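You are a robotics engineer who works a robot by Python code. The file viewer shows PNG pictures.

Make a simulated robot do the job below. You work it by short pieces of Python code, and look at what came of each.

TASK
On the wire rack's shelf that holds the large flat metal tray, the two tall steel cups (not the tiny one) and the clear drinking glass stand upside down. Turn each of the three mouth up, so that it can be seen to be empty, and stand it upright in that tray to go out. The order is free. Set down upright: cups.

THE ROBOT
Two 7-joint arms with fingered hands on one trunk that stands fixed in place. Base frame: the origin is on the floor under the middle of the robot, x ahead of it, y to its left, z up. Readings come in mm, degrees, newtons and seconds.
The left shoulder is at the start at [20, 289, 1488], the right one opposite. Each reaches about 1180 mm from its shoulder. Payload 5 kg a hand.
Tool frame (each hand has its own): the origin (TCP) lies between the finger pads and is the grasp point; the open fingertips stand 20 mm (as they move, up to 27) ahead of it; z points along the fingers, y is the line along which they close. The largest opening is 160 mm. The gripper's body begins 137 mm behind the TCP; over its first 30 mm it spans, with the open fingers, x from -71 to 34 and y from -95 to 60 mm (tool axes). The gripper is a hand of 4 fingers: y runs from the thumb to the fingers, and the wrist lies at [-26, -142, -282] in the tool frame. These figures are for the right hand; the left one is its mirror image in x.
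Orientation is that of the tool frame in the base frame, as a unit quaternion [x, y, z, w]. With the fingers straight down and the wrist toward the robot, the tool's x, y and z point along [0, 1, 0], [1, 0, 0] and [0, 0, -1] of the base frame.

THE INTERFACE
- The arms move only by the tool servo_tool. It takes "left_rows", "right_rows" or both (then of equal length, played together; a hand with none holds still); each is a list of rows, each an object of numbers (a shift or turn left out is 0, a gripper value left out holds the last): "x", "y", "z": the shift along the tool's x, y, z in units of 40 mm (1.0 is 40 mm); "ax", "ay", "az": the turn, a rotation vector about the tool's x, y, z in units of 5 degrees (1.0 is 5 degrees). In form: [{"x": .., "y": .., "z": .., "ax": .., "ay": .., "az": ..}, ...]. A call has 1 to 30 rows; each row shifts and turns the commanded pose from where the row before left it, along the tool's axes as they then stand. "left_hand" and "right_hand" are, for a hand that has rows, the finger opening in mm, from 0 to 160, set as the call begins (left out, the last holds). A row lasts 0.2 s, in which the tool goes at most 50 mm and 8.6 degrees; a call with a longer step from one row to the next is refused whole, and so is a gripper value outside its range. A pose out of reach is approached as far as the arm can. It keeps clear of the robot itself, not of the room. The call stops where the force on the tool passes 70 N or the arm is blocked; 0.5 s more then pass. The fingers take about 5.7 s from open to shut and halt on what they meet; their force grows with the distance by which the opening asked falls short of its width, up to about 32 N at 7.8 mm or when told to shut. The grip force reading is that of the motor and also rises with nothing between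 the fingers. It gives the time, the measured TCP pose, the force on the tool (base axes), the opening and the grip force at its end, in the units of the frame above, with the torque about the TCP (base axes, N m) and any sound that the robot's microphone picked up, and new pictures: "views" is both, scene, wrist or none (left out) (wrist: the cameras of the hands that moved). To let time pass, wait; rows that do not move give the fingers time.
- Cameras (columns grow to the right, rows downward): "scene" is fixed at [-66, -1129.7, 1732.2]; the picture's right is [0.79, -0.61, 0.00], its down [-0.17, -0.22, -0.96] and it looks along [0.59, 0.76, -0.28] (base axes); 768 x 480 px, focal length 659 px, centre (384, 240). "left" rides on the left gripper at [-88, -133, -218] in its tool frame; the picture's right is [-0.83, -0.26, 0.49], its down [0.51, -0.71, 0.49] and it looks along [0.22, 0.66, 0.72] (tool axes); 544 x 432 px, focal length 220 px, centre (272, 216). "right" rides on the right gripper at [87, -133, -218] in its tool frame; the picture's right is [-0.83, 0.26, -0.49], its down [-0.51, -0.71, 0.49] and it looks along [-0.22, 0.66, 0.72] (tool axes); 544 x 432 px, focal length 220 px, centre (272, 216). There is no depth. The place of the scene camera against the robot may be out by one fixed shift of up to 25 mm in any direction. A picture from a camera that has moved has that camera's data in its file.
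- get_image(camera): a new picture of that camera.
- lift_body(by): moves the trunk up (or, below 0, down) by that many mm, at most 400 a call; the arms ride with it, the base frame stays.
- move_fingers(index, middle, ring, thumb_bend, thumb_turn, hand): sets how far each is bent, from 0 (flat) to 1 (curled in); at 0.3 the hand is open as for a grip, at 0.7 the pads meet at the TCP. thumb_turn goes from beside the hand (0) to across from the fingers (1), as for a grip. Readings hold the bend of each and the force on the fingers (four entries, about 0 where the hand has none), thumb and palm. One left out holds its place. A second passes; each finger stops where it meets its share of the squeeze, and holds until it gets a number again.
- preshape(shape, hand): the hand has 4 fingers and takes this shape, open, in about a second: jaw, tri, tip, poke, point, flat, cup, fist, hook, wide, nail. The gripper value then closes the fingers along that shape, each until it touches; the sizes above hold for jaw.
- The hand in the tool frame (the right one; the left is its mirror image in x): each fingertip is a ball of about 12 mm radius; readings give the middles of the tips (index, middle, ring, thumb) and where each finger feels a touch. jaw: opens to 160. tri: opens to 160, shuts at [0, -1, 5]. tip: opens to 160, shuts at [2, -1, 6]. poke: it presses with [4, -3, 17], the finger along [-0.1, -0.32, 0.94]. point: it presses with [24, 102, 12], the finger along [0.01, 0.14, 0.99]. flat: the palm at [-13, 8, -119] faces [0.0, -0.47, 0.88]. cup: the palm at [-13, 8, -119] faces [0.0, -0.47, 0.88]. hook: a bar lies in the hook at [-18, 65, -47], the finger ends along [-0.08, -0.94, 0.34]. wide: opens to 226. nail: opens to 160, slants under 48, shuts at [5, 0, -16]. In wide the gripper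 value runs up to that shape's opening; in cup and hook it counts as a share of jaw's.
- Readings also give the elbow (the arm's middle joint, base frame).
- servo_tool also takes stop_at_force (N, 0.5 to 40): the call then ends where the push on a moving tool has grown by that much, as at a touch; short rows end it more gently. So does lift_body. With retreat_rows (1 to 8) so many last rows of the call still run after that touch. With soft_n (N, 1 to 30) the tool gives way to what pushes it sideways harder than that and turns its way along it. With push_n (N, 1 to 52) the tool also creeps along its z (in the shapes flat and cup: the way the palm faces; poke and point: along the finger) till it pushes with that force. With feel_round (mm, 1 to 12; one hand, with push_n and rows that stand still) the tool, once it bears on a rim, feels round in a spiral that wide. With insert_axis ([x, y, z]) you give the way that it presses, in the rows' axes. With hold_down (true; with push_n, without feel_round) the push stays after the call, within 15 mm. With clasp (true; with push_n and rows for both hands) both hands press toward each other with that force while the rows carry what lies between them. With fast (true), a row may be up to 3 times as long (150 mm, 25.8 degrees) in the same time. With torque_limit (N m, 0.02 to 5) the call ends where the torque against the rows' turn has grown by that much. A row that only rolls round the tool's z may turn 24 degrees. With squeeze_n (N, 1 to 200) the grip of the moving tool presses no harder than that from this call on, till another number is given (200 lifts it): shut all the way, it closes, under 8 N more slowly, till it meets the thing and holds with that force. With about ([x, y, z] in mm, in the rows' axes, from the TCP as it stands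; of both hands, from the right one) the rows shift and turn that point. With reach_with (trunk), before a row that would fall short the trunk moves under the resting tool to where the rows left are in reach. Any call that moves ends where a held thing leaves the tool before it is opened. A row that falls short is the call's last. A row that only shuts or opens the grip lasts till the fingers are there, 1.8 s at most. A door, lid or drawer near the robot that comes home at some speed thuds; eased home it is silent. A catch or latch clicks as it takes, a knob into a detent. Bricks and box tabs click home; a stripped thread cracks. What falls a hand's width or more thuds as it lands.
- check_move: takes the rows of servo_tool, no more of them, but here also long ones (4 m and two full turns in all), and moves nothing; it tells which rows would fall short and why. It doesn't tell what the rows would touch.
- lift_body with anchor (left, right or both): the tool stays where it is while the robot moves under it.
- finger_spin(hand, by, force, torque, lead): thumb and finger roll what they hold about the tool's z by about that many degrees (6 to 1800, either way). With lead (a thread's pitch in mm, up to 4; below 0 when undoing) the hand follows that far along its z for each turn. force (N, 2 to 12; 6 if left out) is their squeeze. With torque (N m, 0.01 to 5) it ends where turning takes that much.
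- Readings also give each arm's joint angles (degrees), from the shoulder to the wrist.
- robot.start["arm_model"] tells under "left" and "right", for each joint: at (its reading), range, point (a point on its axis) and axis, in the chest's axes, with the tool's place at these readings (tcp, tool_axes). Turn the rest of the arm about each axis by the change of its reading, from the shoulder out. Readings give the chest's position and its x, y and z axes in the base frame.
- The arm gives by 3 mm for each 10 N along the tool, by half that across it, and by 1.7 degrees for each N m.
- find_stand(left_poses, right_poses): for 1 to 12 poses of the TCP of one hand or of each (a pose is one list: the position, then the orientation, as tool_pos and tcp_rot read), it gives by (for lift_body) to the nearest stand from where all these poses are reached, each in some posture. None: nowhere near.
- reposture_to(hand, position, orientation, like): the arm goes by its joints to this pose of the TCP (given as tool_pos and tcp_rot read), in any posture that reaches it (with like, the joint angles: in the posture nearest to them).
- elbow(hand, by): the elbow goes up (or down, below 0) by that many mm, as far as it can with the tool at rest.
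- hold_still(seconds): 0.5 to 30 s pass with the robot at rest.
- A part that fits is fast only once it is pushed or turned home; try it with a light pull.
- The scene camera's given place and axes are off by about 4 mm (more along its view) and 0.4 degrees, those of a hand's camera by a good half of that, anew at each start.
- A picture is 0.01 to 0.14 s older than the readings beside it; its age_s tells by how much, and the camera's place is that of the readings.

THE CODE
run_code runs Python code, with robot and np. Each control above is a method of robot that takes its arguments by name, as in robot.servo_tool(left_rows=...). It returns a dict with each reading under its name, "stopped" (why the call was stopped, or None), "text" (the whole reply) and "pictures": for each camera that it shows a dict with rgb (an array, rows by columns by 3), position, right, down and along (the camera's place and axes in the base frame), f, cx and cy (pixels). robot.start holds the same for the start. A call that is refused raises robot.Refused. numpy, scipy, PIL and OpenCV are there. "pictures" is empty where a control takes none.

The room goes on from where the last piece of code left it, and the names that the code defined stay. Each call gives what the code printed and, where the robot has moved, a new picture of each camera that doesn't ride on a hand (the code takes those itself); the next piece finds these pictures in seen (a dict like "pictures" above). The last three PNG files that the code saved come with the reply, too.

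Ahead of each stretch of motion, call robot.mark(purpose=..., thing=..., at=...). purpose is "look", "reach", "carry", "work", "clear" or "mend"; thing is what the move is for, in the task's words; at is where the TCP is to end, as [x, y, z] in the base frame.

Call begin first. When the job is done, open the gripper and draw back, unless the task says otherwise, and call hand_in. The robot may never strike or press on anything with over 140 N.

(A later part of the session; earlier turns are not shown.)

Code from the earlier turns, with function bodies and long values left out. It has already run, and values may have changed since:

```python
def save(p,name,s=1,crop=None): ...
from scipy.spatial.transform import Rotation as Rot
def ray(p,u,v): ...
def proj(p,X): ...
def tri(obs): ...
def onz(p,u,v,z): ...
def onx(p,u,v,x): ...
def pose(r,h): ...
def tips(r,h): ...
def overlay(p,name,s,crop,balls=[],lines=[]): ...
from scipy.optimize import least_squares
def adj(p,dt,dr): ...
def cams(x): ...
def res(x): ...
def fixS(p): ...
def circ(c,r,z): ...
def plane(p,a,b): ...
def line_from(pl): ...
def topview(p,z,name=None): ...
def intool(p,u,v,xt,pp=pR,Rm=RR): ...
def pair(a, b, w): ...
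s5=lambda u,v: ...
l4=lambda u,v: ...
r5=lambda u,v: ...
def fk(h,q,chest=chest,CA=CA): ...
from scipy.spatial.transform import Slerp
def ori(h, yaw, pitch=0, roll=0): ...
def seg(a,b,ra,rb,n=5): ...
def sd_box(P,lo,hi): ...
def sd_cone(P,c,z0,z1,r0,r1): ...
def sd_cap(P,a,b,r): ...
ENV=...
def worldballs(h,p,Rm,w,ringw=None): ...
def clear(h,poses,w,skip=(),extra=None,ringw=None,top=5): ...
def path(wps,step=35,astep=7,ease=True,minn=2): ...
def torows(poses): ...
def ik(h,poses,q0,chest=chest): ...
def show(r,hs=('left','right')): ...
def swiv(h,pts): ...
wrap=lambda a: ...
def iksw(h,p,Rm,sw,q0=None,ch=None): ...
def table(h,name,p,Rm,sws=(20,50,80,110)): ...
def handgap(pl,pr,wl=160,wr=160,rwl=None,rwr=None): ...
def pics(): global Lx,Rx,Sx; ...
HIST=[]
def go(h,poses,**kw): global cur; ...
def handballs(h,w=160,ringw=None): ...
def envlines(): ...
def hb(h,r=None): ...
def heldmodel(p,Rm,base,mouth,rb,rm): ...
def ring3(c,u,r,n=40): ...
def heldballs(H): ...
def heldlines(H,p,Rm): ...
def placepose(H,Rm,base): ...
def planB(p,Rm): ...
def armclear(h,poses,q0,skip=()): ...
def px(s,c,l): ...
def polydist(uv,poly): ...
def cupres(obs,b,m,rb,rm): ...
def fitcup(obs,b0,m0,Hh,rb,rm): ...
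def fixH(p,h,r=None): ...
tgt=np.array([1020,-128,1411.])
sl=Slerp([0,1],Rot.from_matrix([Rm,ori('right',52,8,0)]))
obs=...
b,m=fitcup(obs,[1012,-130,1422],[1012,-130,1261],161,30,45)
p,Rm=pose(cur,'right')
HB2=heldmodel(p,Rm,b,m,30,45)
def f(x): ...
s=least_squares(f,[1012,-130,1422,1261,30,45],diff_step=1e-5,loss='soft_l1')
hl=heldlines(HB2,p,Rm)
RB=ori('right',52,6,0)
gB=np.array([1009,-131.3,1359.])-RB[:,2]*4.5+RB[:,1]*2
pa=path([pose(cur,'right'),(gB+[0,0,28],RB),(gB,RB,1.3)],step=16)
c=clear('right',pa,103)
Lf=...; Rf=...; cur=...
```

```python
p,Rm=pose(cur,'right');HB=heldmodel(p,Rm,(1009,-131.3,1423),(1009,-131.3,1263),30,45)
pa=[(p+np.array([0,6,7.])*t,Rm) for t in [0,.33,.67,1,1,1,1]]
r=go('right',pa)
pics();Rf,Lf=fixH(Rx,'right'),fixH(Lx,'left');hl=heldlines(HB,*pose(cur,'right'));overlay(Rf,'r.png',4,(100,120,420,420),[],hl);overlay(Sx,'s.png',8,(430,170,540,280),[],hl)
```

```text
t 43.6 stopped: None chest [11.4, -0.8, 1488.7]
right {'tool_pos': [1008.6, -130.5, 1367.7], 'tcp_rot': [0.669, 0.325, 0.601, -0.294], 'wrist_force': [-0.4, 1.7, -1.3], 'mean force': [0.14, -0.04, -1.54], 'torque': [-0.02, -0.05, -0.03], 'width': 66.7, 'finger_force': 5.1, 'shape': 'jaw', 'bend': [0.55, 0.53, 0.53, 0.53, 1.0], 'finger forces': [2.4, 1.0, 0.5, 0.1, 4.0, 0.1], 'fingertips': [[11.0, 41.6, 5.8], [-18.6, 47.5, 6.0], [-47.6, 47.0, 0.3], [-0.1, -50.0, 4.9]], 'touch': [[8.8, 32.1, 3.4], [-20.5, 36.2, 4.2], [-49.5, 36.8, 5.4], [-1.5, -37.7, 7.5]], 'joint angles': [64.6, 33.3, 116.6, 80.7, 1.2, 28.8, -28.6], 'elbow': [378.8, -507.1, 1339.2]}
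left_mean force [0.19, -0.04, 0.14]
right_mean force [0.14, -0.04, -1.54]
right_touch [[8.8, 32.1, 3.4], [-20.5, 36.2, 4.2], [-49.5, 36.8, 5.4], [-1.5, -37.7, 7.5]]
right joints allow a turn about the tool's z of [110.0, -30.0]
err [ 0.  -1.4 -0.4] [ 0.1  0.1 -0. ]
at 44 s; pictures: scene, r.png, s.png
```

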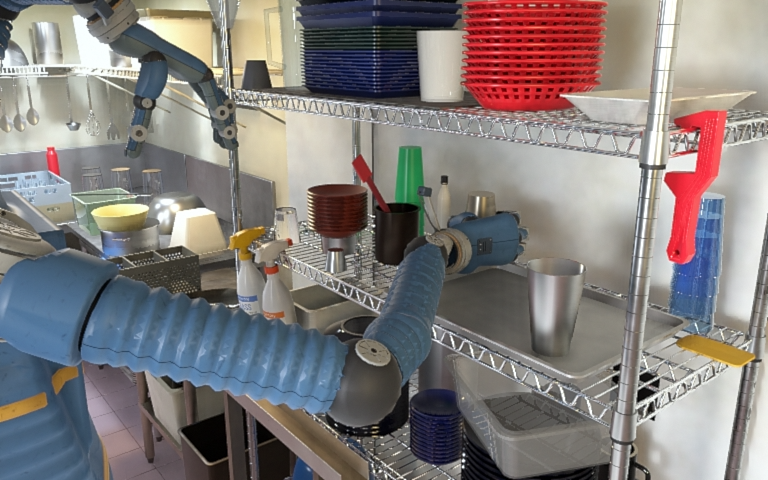

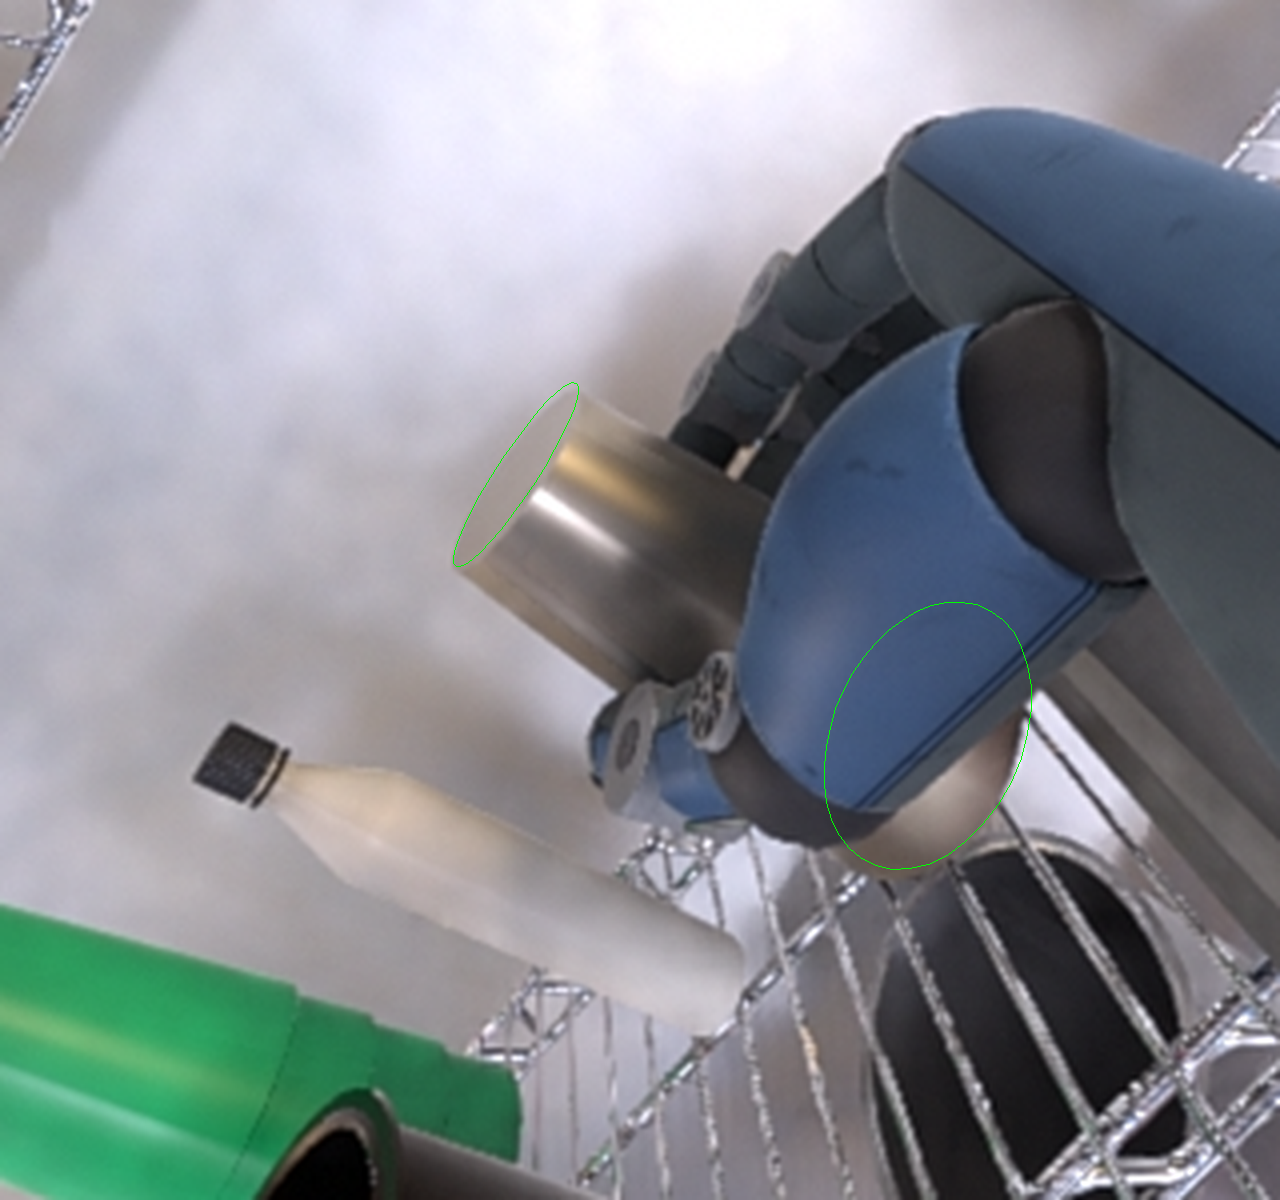

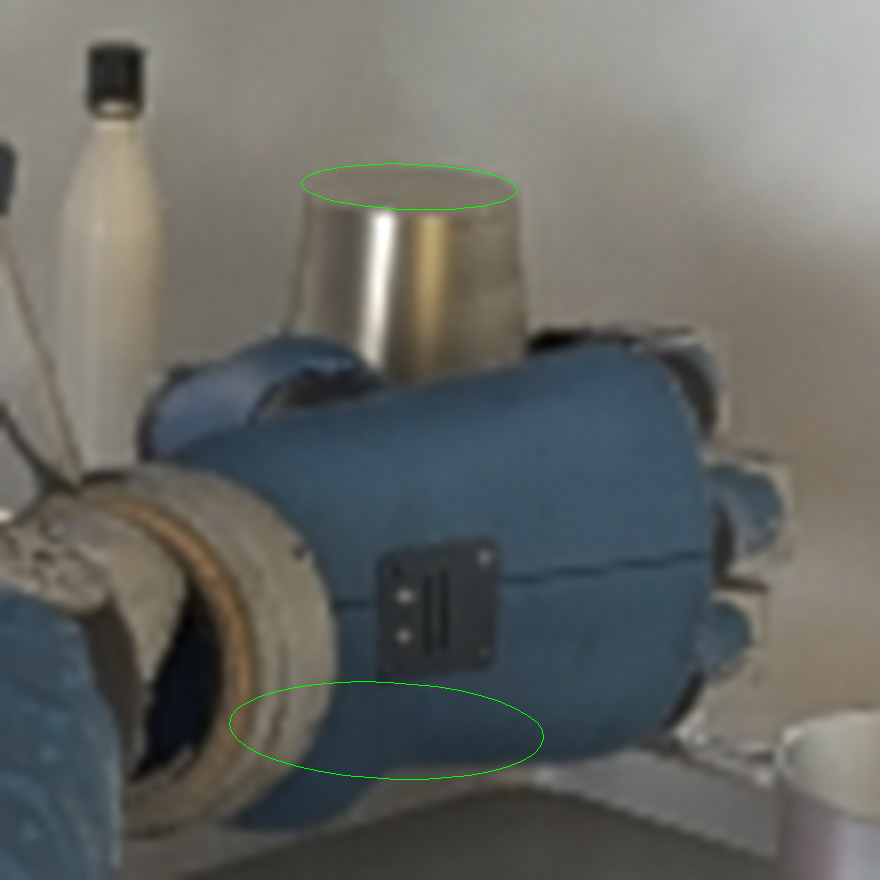

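```python
p,Rm=pose(cur,'right');HB['m'][1]-=1.5
plB,RPB=placepose(HB,ori('right',16,-6,180),(758,-386,1272));print(plB,clear('right',[(plB,RPB)],100,skip=('B',)))
robot.mark(purpose='carry',thing='back tall steel cup',at=plB.tolist())
pa=[(p+np.array([0,dy,dz]),Rm) for dy,dz in [(0,0),(2,3),(4,9),(5,18),(5,28),(3,37),(0,43)]]
r=go('right',pa,right_hand=0,squeeze_n=13)
pics();Rf,Lf=fixH(Rx,'right'),fixH(Lx,'left');hl=heldlines(HB,*pose(cur,'right'));overlay(Rf,'r.png',4,(100,120,420,420),[],hl)
p,Rm=pose(cur,'right')
w=[(p,Rm),(np.array([925,-205,1420]),ori('right',42,10,14)),(np.array([810,-270,1432]),ori('right',29,19,65)),(np.array([765,-320,1428]),ori('right',20,12,120)),(plB+[-1,5,42],RPB)]
pa=path(w,astep=7.3,step=38);print(len(pa),clear('right',pa,75,skip=('B',),extra=heldballs(HB)))
print(armclear('right',pa,cur['right_joint angles'],skip=('B',)))
print(robot.check_move(right_rows=torows(pa))['text'])
```

```text
[ 754.2 -384.4 1333.9] [(7.6, 'rimF', 'idx', 0), (25.1, 'A', 'thumb', 0), (27.4, 'floor', 'idx', 0), (35.8, 'shelf', 'idx', 0), (91.2, 'rimR', 'cam', 0)]
t 45.4 stopped: None chest [11.4, -0.8, 1488.7]
right {'tool_pos': [1006.9, -129.9, 1409.8], 'tcp_rot': [0.67, 0.324, 0.6, -0.293], 'wrist_force': [-0.7, -0.2, -1.7], 'torque': [-0.01, 0.02, -0.02], 'width': 64.9, 'finger_force': 13.5, 'shape': 'jaw', 'bend': [0.55, 0.53, 0.53, 0.54, 1.0], 'finger forces': [6.9, 3.6, 1.3, 0.0, 11.8, 0.0], 'fingertips': [[11.7, 41.2, 6.4], [-20.2, 46.7, 5.7], [-47.6, 45.9, 0.2], [-0.8, -47.2, 5.4]], 'touch': [[9.2, 32.5, 3.2], [-21.1, 36.3, 4.3], [-49.0, 37.6, 4.6], [-0.9, -37.5, 7.5]], 'joint angles': [69.3, 34.5, 114.0, 82.1, 6.4, 30.9, -29.7], 'elbow': [387.1, -517.1, 1365.0]}
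right_touch [[9.2, 32.5, 3.2], [-21.1, 36.3, 4.3], [-49.0, 37.6, 4.6], [-0.9, -37.5, 7.5]]
right joints allow a turn about the tool's z of [110.0, -30.0]
err [-1.7  0.6 -0.9] [-0.1  0.1 -0.1]
28 [(21.8, 'rimL', 'held', 0), (22.0, 'rimB', 'held', 0), (31.9, 'rimF', 'held', 27), (34.5, 'A', 'thumb', 27), (40.7, 'floor', 'held', 0)]
([(59.7, 'rimF', 0), (79.4, 'floor', 0), (87.1, 'rimL', 0), (87.8, 'shelf', 0)], array([  99. ,   77.9,   64.5,  101.6, -148.3,   36.2,  -40.6]), array([ 143.9, -720. , 1493.3]))
every row is in reach
right fingertips at the last pose, as now bent (base frame): [[750.0, -337.0, 1364.0], [745.0, -333.0, 1395.0], [736.0, -336.0, 1422.0], [772.0, -423.0, 1376.0]]
at 45 s; pictures: scene, r.png
```

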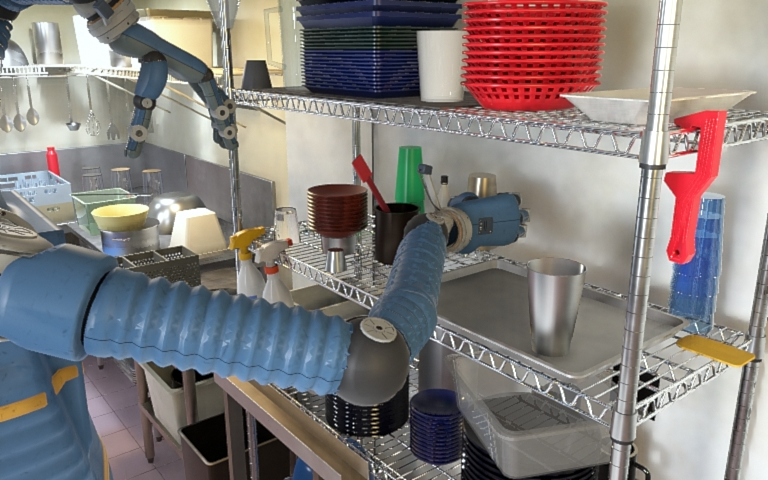

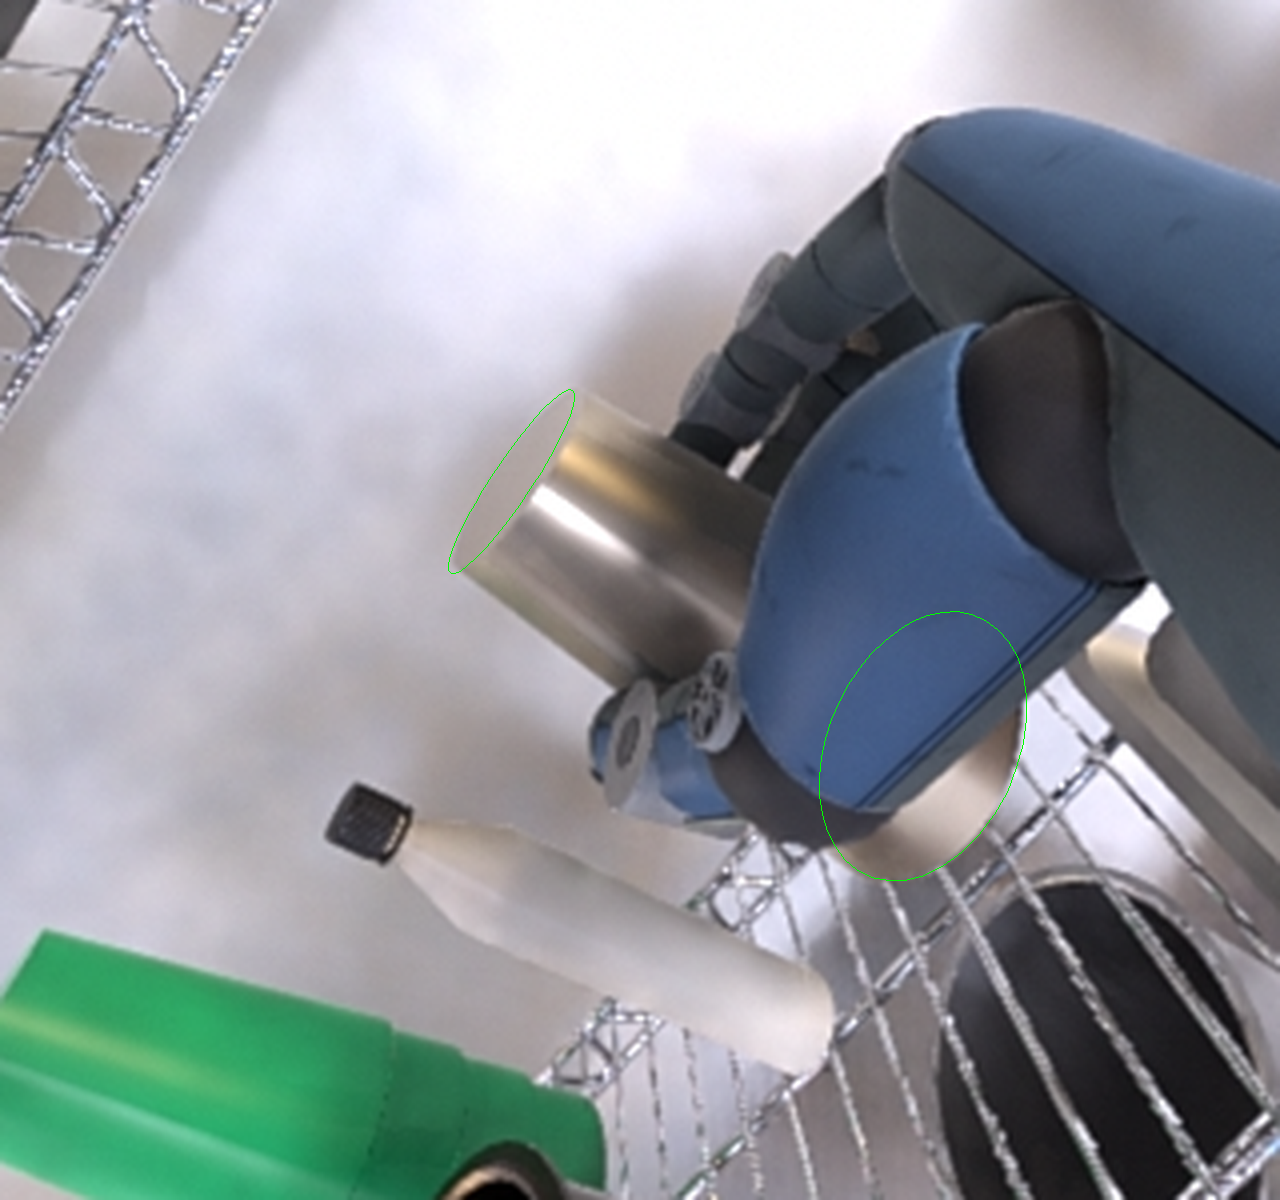

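```python
r=go('right',pa)
pics();Rf,Lf=fixH(Rx,'right'),fixH(Lx,'left');hl=heldlines(HB,*pose(cur,'right'))
overlay(Lf,'l.png',7,(380,0,544,170),[],hl);overlay(Sx,'s.png',6,(380,200,600,380),[],hl);overlay(Rf,'r.png',6,(190,190,390,370),[],hl)
```

```text
t 51.3 stopped: None chest [7.9, -4.6, 1488.7]
right {'tool_pos': [753.6, -378.1, 1373.3], 'tcp_rot': [-0.096, 0.661, 0.101, 0.737], 'wrist_force': [-1.1, -0.4, -1.5], 'torque': [0.0, 0.03, -0.04], 'width': 64.8, 'finger_force': 13.0, 'shape': 'jaw', 'bend': [0.55, 0.53, 0.54, 0.54, 1.0], 'finger forces': [7.1, 3.5, 1.4, 0.0, 12.0, 0.0], 'fingertips': [[11.7, 41.2, 6.4], [-18.8, 45.7, 6.2], [-47.6, 45.9, 0.2], [0.8, -49.4, 5.0]], 'touch': [[10.7, 31.8, 4.1], [-20.6, 36.3, 4.0], [-48.9, 37.0, 4.2], [0.5, -37.3, 6.8]], 'joint angles': [71.5, 79.7, 96.4, 103.3, -159.3, 32.9, -32.8], 'elbow': [130.8, -722.3, 1454.9]}
right_touch [[10.7, 31.8, 4.1], [-20.6, 36.3, 4.0], [-48.9, 37.0, 4.2], [0.5, -37.3, 6.8]]
right joints allow a turn about the tool's z of [350.0, -10.0]
err [ 0.4  1.3 -2.6] [ 0.1 -0.1  0. ]
at 51 s; pictures: scene, l.png, s.png, r.png
```

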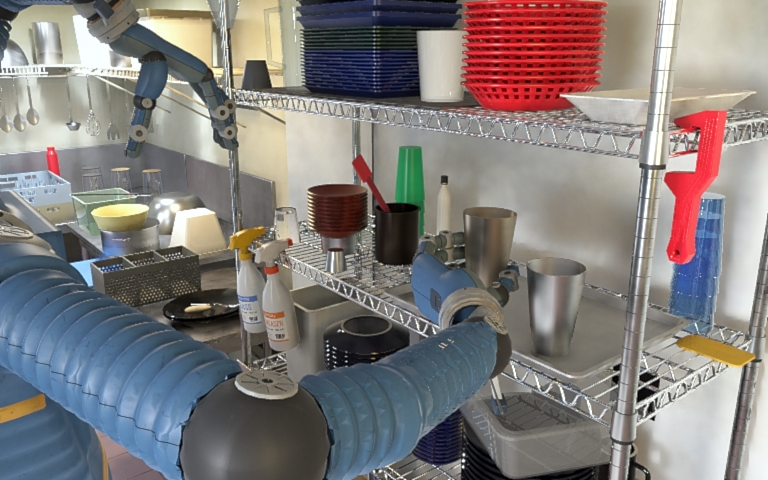

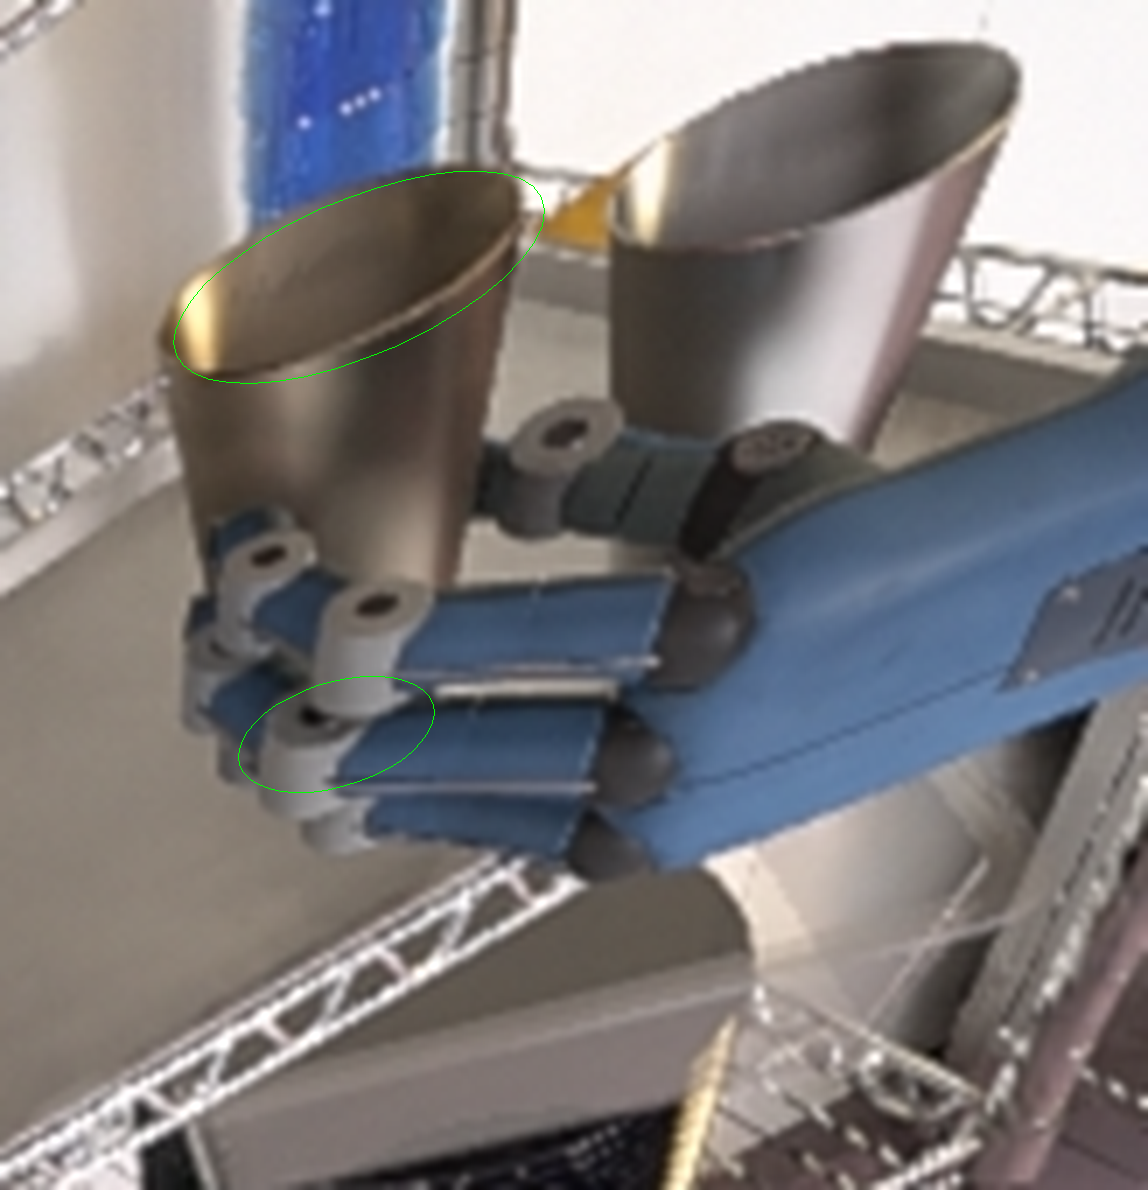

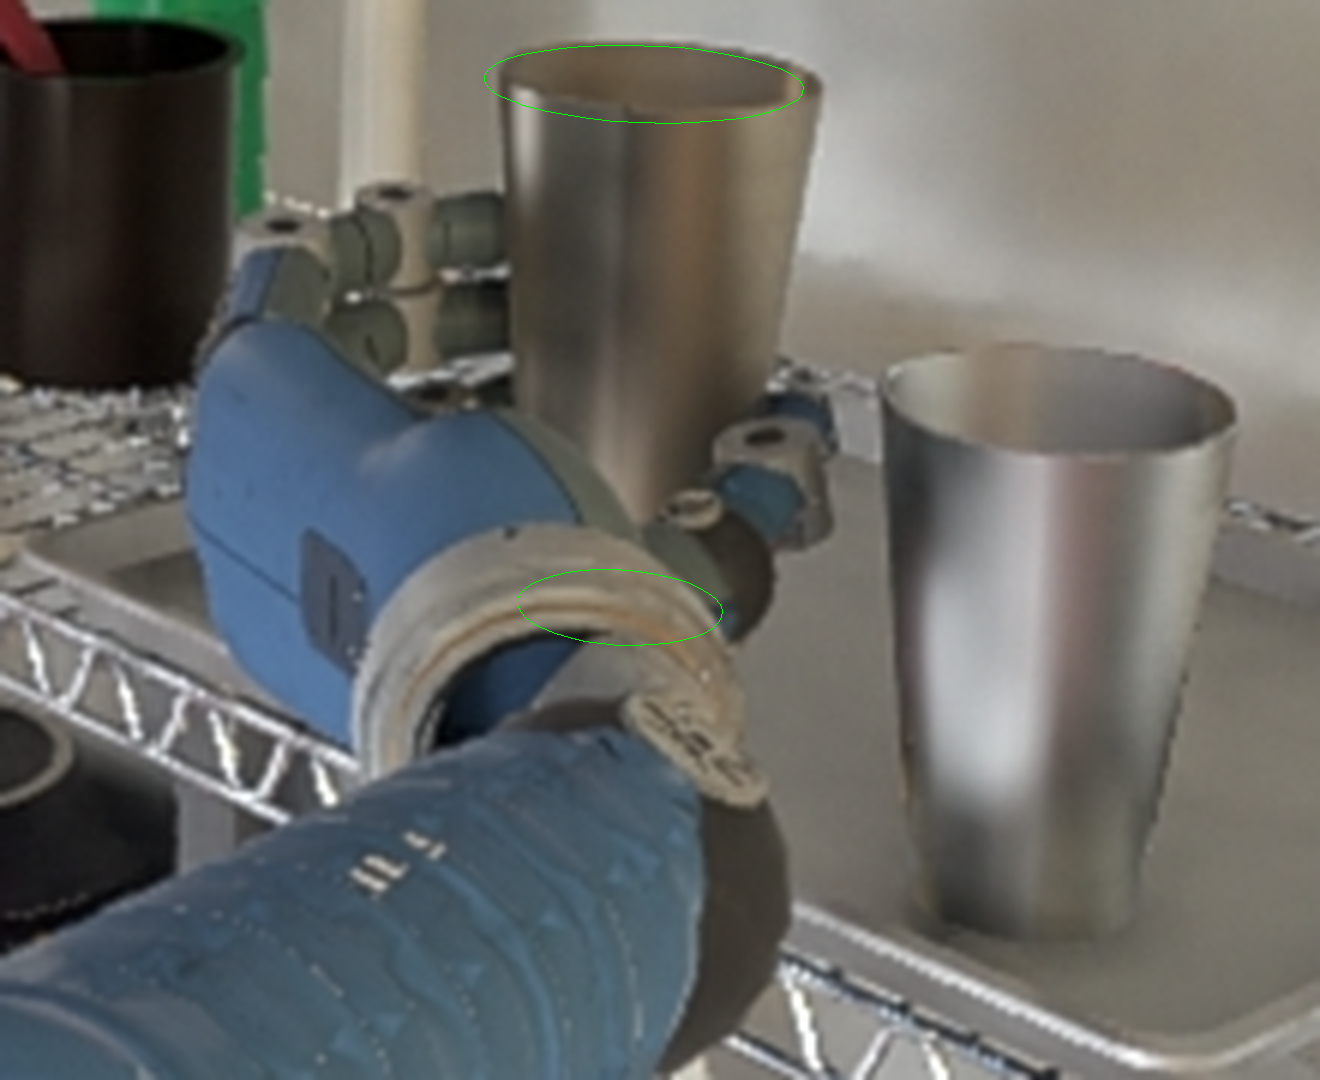

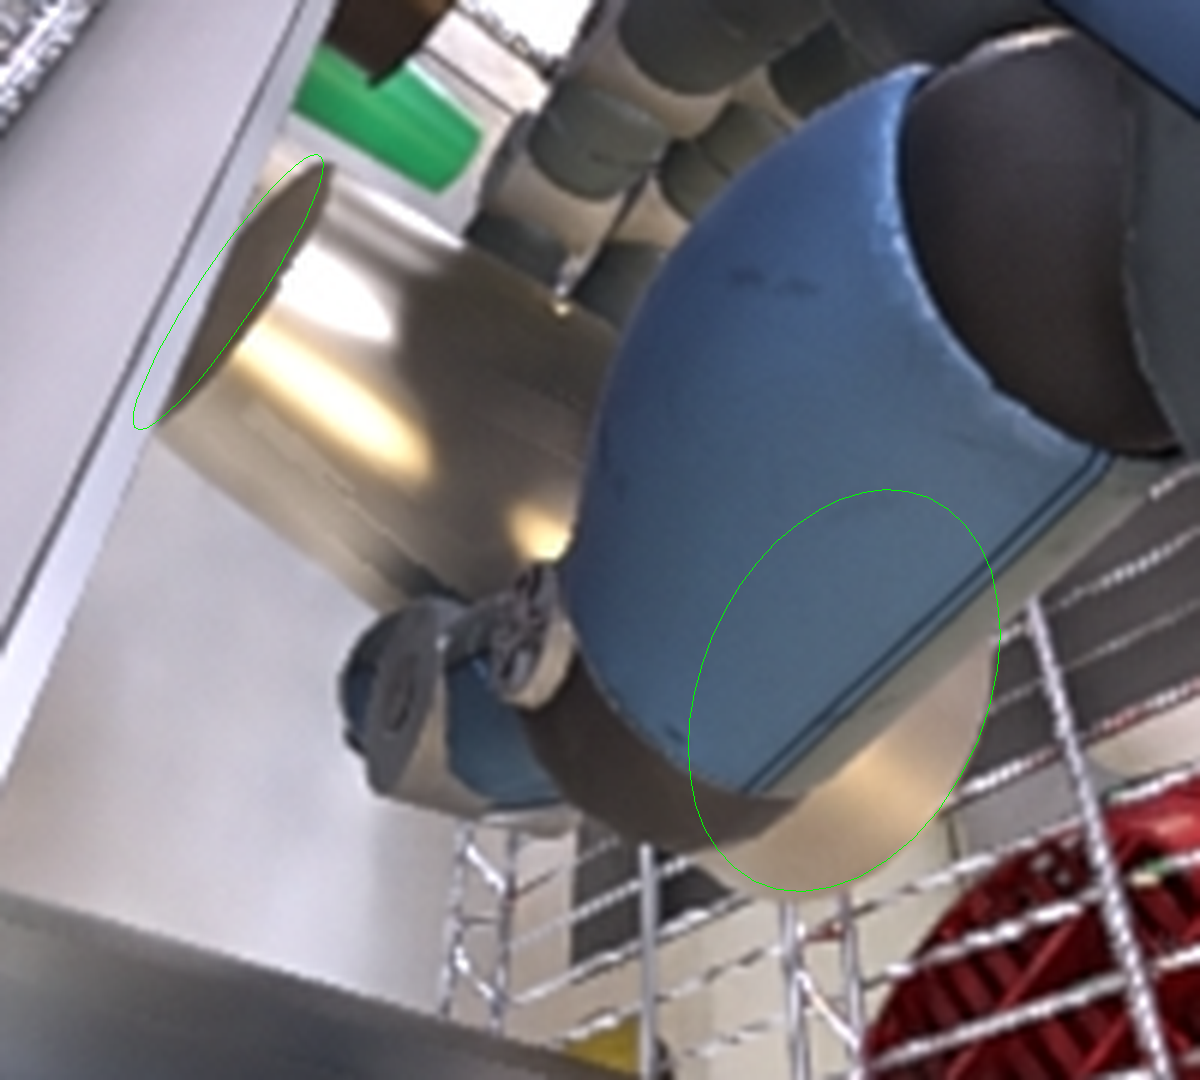

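```python
obs=[(Rf,'b',px(6,(190,190),[(331,165),(310,238),(272,300),(228,357),(170,415),(245,222),(285,183)])),
(Rf,'m',px(6,(190,190),[(760,885),(830,890),(900,858),(960,785),(995,690)])),
(Rf,'s',px(6,(190,190),[(200,468),(370,603),(440,228),(600,318)])),
(Lf,'m',px(7,(380,0),[(159,340),(230,378),(350,345),(450,285),(523,205),(470,163),(330,200),(220,262)])),
(Lf,'s',px(7,(380,0),[(175,440),(198,550),(505,330),(462,570)])),
(Sx,'m',px(6,(380,200),[(496,73),(560,103),(680,117),(780,108),(823,85),(760,52),(650,40),(550,48)])),
(Sx,'s',px(6,(380,200),[(502,170),(512,380),(808,200),(778,350)]))]
p,Rm=pose(cur,'right')
b,m=fitcup(obs,p+Rm@HB['b'],p+Rm@HB['m'],160,30,45.3)
HB=heldmodel(p,Rm,b,m,30,45.3);print(HB)
plB,RPB=placepose(HB,ori('right',15,-7,180),(758,-386,1272));print(plB,RPB[:,2].round(3).tolist(),clear('right',[(plB,RPB)],100,skip=('B',)),clear('right',[(plB,RPB)],68,skip=('B',)))
print(robot.check_move(right_rows=torows([(p,Rm),(plB,RPB)]))['text'])
```

```text
base [ 757.  -379.5 1312.4] mouth [ 762.4 -379.8 1472.7] tilt 1.9 rms 0.8
{'b': array([60.8, -1.8, -3.7]), 'm': array([-97.9,  -4.9,  18.6]), 'rb': 30, 'rm': 45.3}
[ 752.6 -384.4 1332.7] [0.956, 0.259, 0.139] [(4.1, 'rimF', 'idx', 0), (24.0, 'floor', 'idx', 0), (26.1, 'A', 'thumb', 0), (32.4, 'shelf', 'idx', 0), (95.3, 'rimR', 'cam', 0)] [(4.0, 'rimF', 'idx', 0), (23.4, 'floor', 'idx', 0), (32.3, 'shelf', 'idx', 0), (37.3, 'A', 'thumb', 0), (95.3, 'rimR', 'cam', 0)]
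every row is in reach
right fingertips at the last pose, as now bent (base frame): [[750.0, -344.0, 1323.0], [744.0, -339.0, 1353.0], [734.0, -341.0, 1381.0], [770.0, -431.0, 1335.0]]
at 51 s; pictures: scene
```

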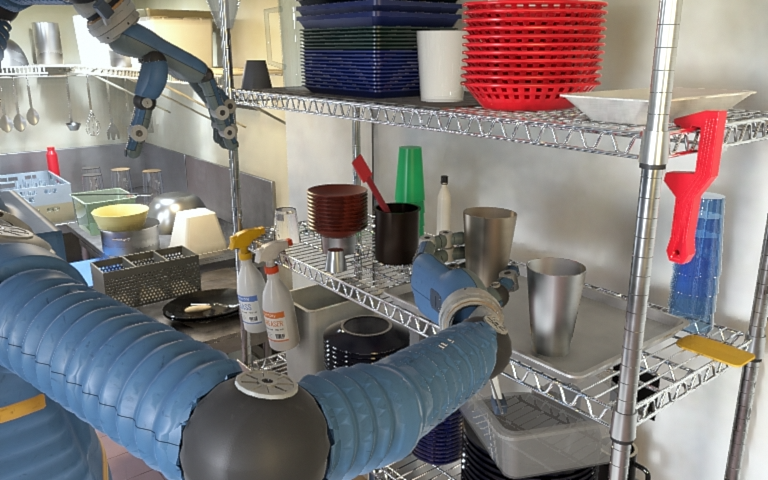

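```python
plB,RPB=placepose(HB,ori('right',15,-7,180),(753,-385,1272))
sl=Slerp([0,1],Rot.from_matrix([Rm,RPB]));RPB2=sl(.65).as_matrix()
pa=[(p,Rm),(np.array([750,-380.5,plB[2]+30]),sl(.3).as_matrix())]+[(plB+[0,0,dz],RPB2) for dz in [18,10,6,3,1,-1,-3,-5,-7]]
r=go('right',pa,stop_at_force=3)
pics();Rf,Lf=fixH(Rx,'right'),fixH(Lx,'left');hl=heldlines(HB,*pose(cur,'right'))
p,Rm=pose(cur,'right');print('base',p+Rm@HB['b'])
overlay(Lf,'l.png',6,(380,0,544,190),[],hl);overlay(Sx,'s.png',5,(380,200,600,380),[],hl);overlay(Rf,'r.png',4,(150,120,420,400),[],hl)
```

```text
t 54.1 stopped: stopped in row 8 (right hand): the force on the tool changed by as much as was asked; the commanded pose now lies on the row's line, as far along as the tool got chest [7.8, -4.6, 1488.7]
right {'tool_pos': [748.9, -384.2, 1335.9], 'tcp_rot': [-0.093, 0.654, 0.096, 0.745], 'wrist_force': [-1.3, -0.3, 0.3], 'torque': [0.0, -0.03, 0.01], 'width': 64.7, 'finger_force': 12.6, 'shape': 'jaw', 'bend': [0.55, 0.53, 0.54, 0.54, 1.0], 'finger forces': [6.9, 3.8, 2.0, 0.0, 12.1, 0.0], 'fingertips': [[11.7, 41.2, 6.4], [-18.8, 45.7, 6.2], [-47.6, 45.9, 0.2], [0.6, -49.0, 4.9]], 'touch': [[10.3, 31.8, 3.6], [-20.9, 35.4, 3.8], [-48.4, 37.1, 5.1], [-1.1, -38.0, 8.3]], 'joint angles': [67.6, 79.4, 95.3, 102.3, -154.1, 35.4, -41.6], 'elbow': [128.3, -720.0, 1449.0]}
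right_touch [[10.3, 31.8, 3.6], [-20.9, 35.4, 3.8], [-48.4, 37.1, 5.1], [-1.1, -38.0, 8.3]]
right joints allow a turn about the tool's z of [340.0, -10.0]
stopped in row 8 (right hand) the force on the tool changed by as much as was asked; the commanded pose now lies on the row's line, as far along as the tool got
err [ 1.3 -0.8 10.2] [ 0.1  0.  -0. ]
base [ 753.6 -385.6 1275.1]
at 54 s; pictures: scene, l.png, s.png, r.png
```

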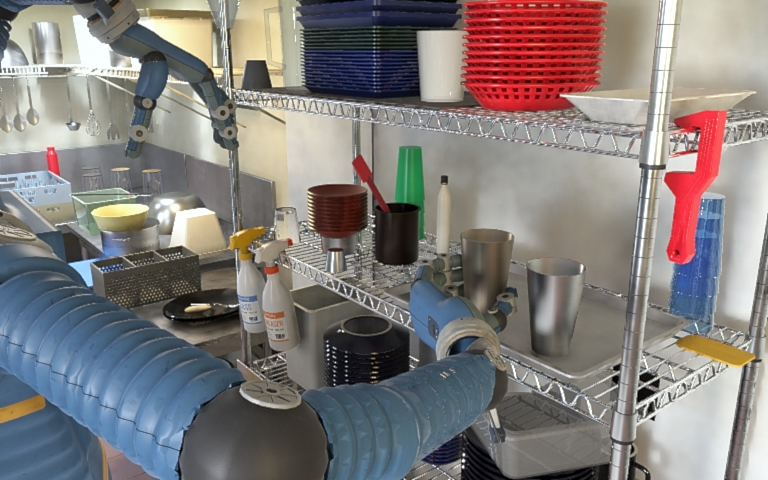

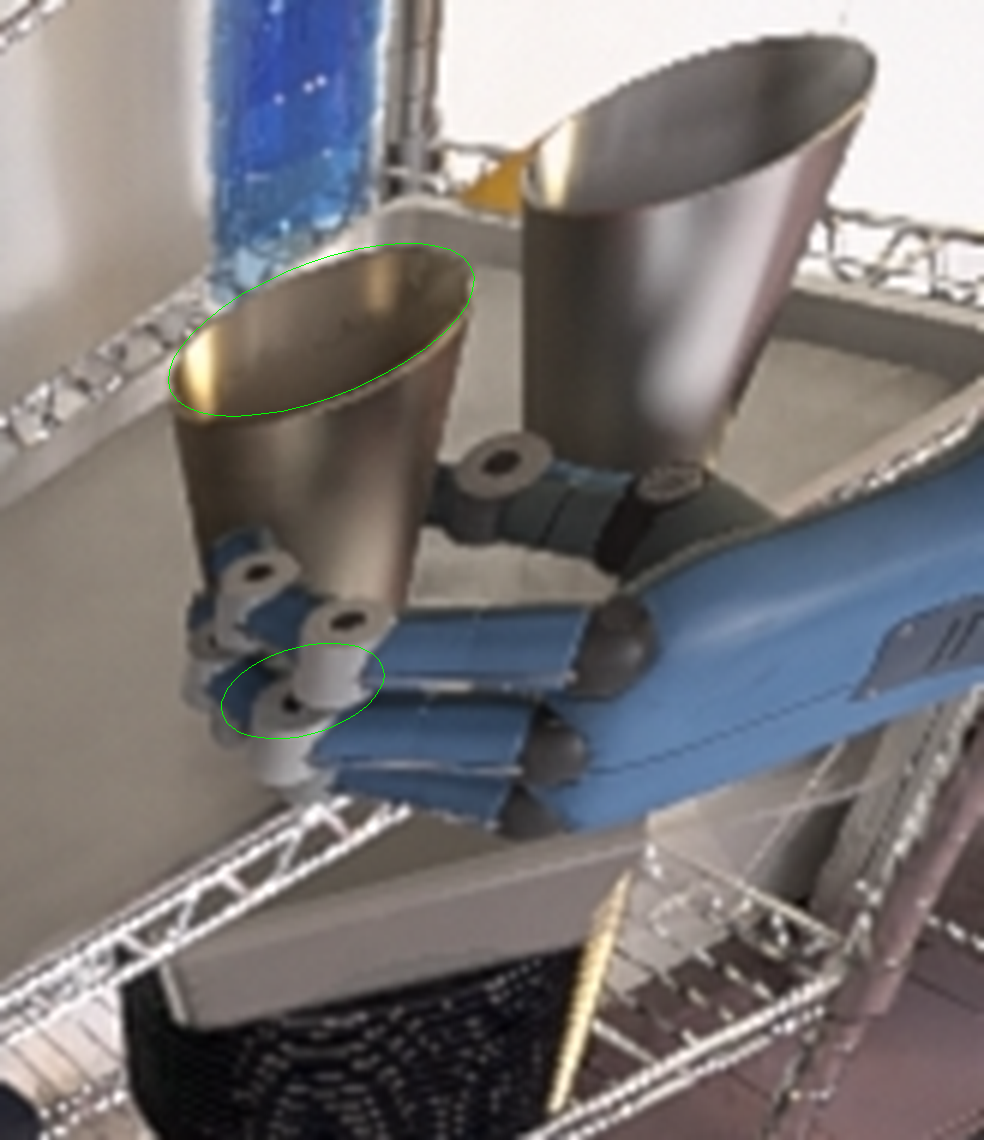

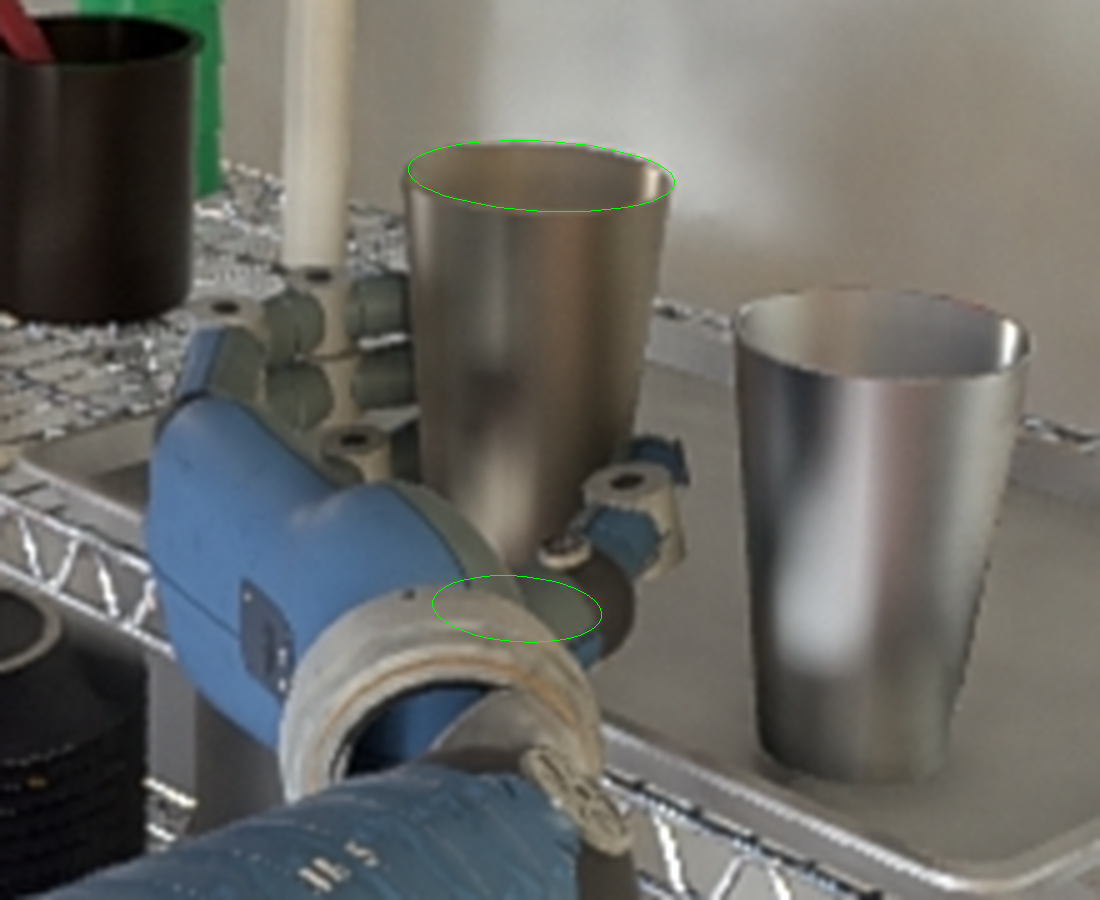

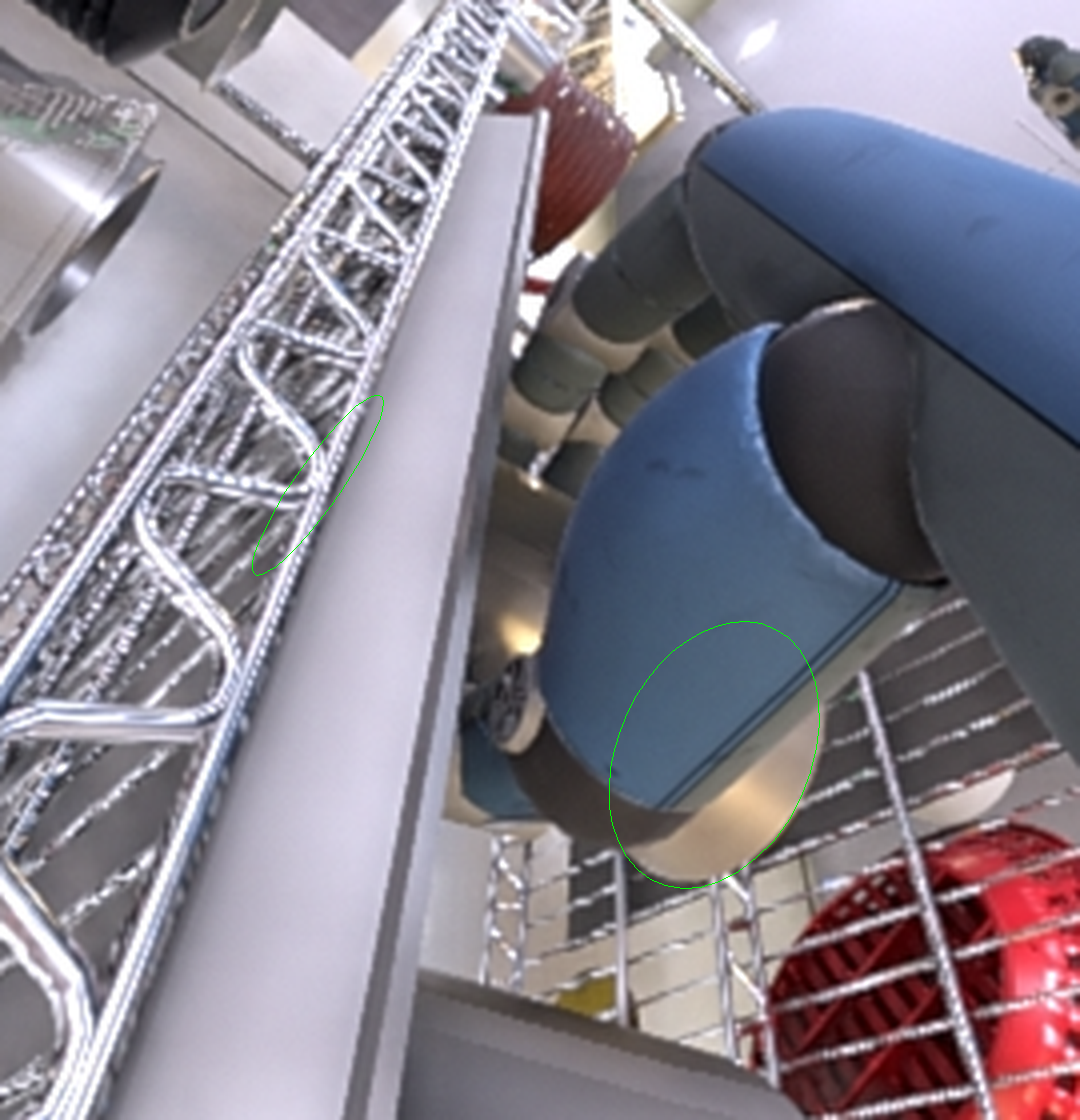

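```python
robot.mark(purpose='clear',thing='back tall steel cup',at=[645,-410,1345])
r=robot.servo_tool(right_rows=[{}],right_hand=104);cur=r;show(r,('right',))
pics();Rf,Lf=fixH(Rx,'right'),fixH(Lx,'left')
ENV['B']=(sd_cone,(754,-385.5),1273,1433,30,45)
overlay(Lf,'l.png',6,(380,0,544,190),[],envlines());overlay(Sx,'s.png',5,(380,200,600,380),[],envlines())
# averaged scene crop of the glass
acc=np.mean([np.asarray(h[1]['rgb'],float) for h in HIST[3:]]+[np.asarray(robot.get_image(camera='scene')['pictures']['scene']['rgb'],float) for i in range(2)],0)
SG=dict(Sx);SG['rgb']=acc
save(SG,'g.png',12,(225,185,325,265))
```

```text
t 56.0 stopped: None chest [7.8, -4.6, 1488.7]
right {'tool_pos': [749.3, -383.7, 1335.7], 'tcp_rot': [-0.095, 0.655, 0.095, 0.744], 'wrist_force': [-0.5, -0.2, 0.0], 'mean force': [-0.05, 0.08, -0.24], 'torque': [0.02, 0.0, 0.01], 'width': 104.9, 'finger_force': 0.0, 'shape': 'jaw', 'bend': [0.44, 0.44, 0.44, 0.44, 0.99], 'finger forces': [0.1, 0.0, 0.0, 0.0, 0.1, 0.0], 'fingertips': [[11.0, 63.7, 7.1], [-19.1, 63.5, 5.8], [-48.5, 65.1, 0.3], [0.2, -66.5, 5.4]], 'joint angles': [67.7, 79.3, 95.3, 102.3, -154.2, 35.2, -41.5], 'elbow': [128.3, -720.0, 1449.0]}
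left_mean force [-0.09, 0.08, 0.05]
right_mean force [-0.05, 0.08, -0.24]
right joints allow a turn about the tool's z of [340.0, -10.0]
at 56 s; pictures: scene, l.png, s.png, g.png
```

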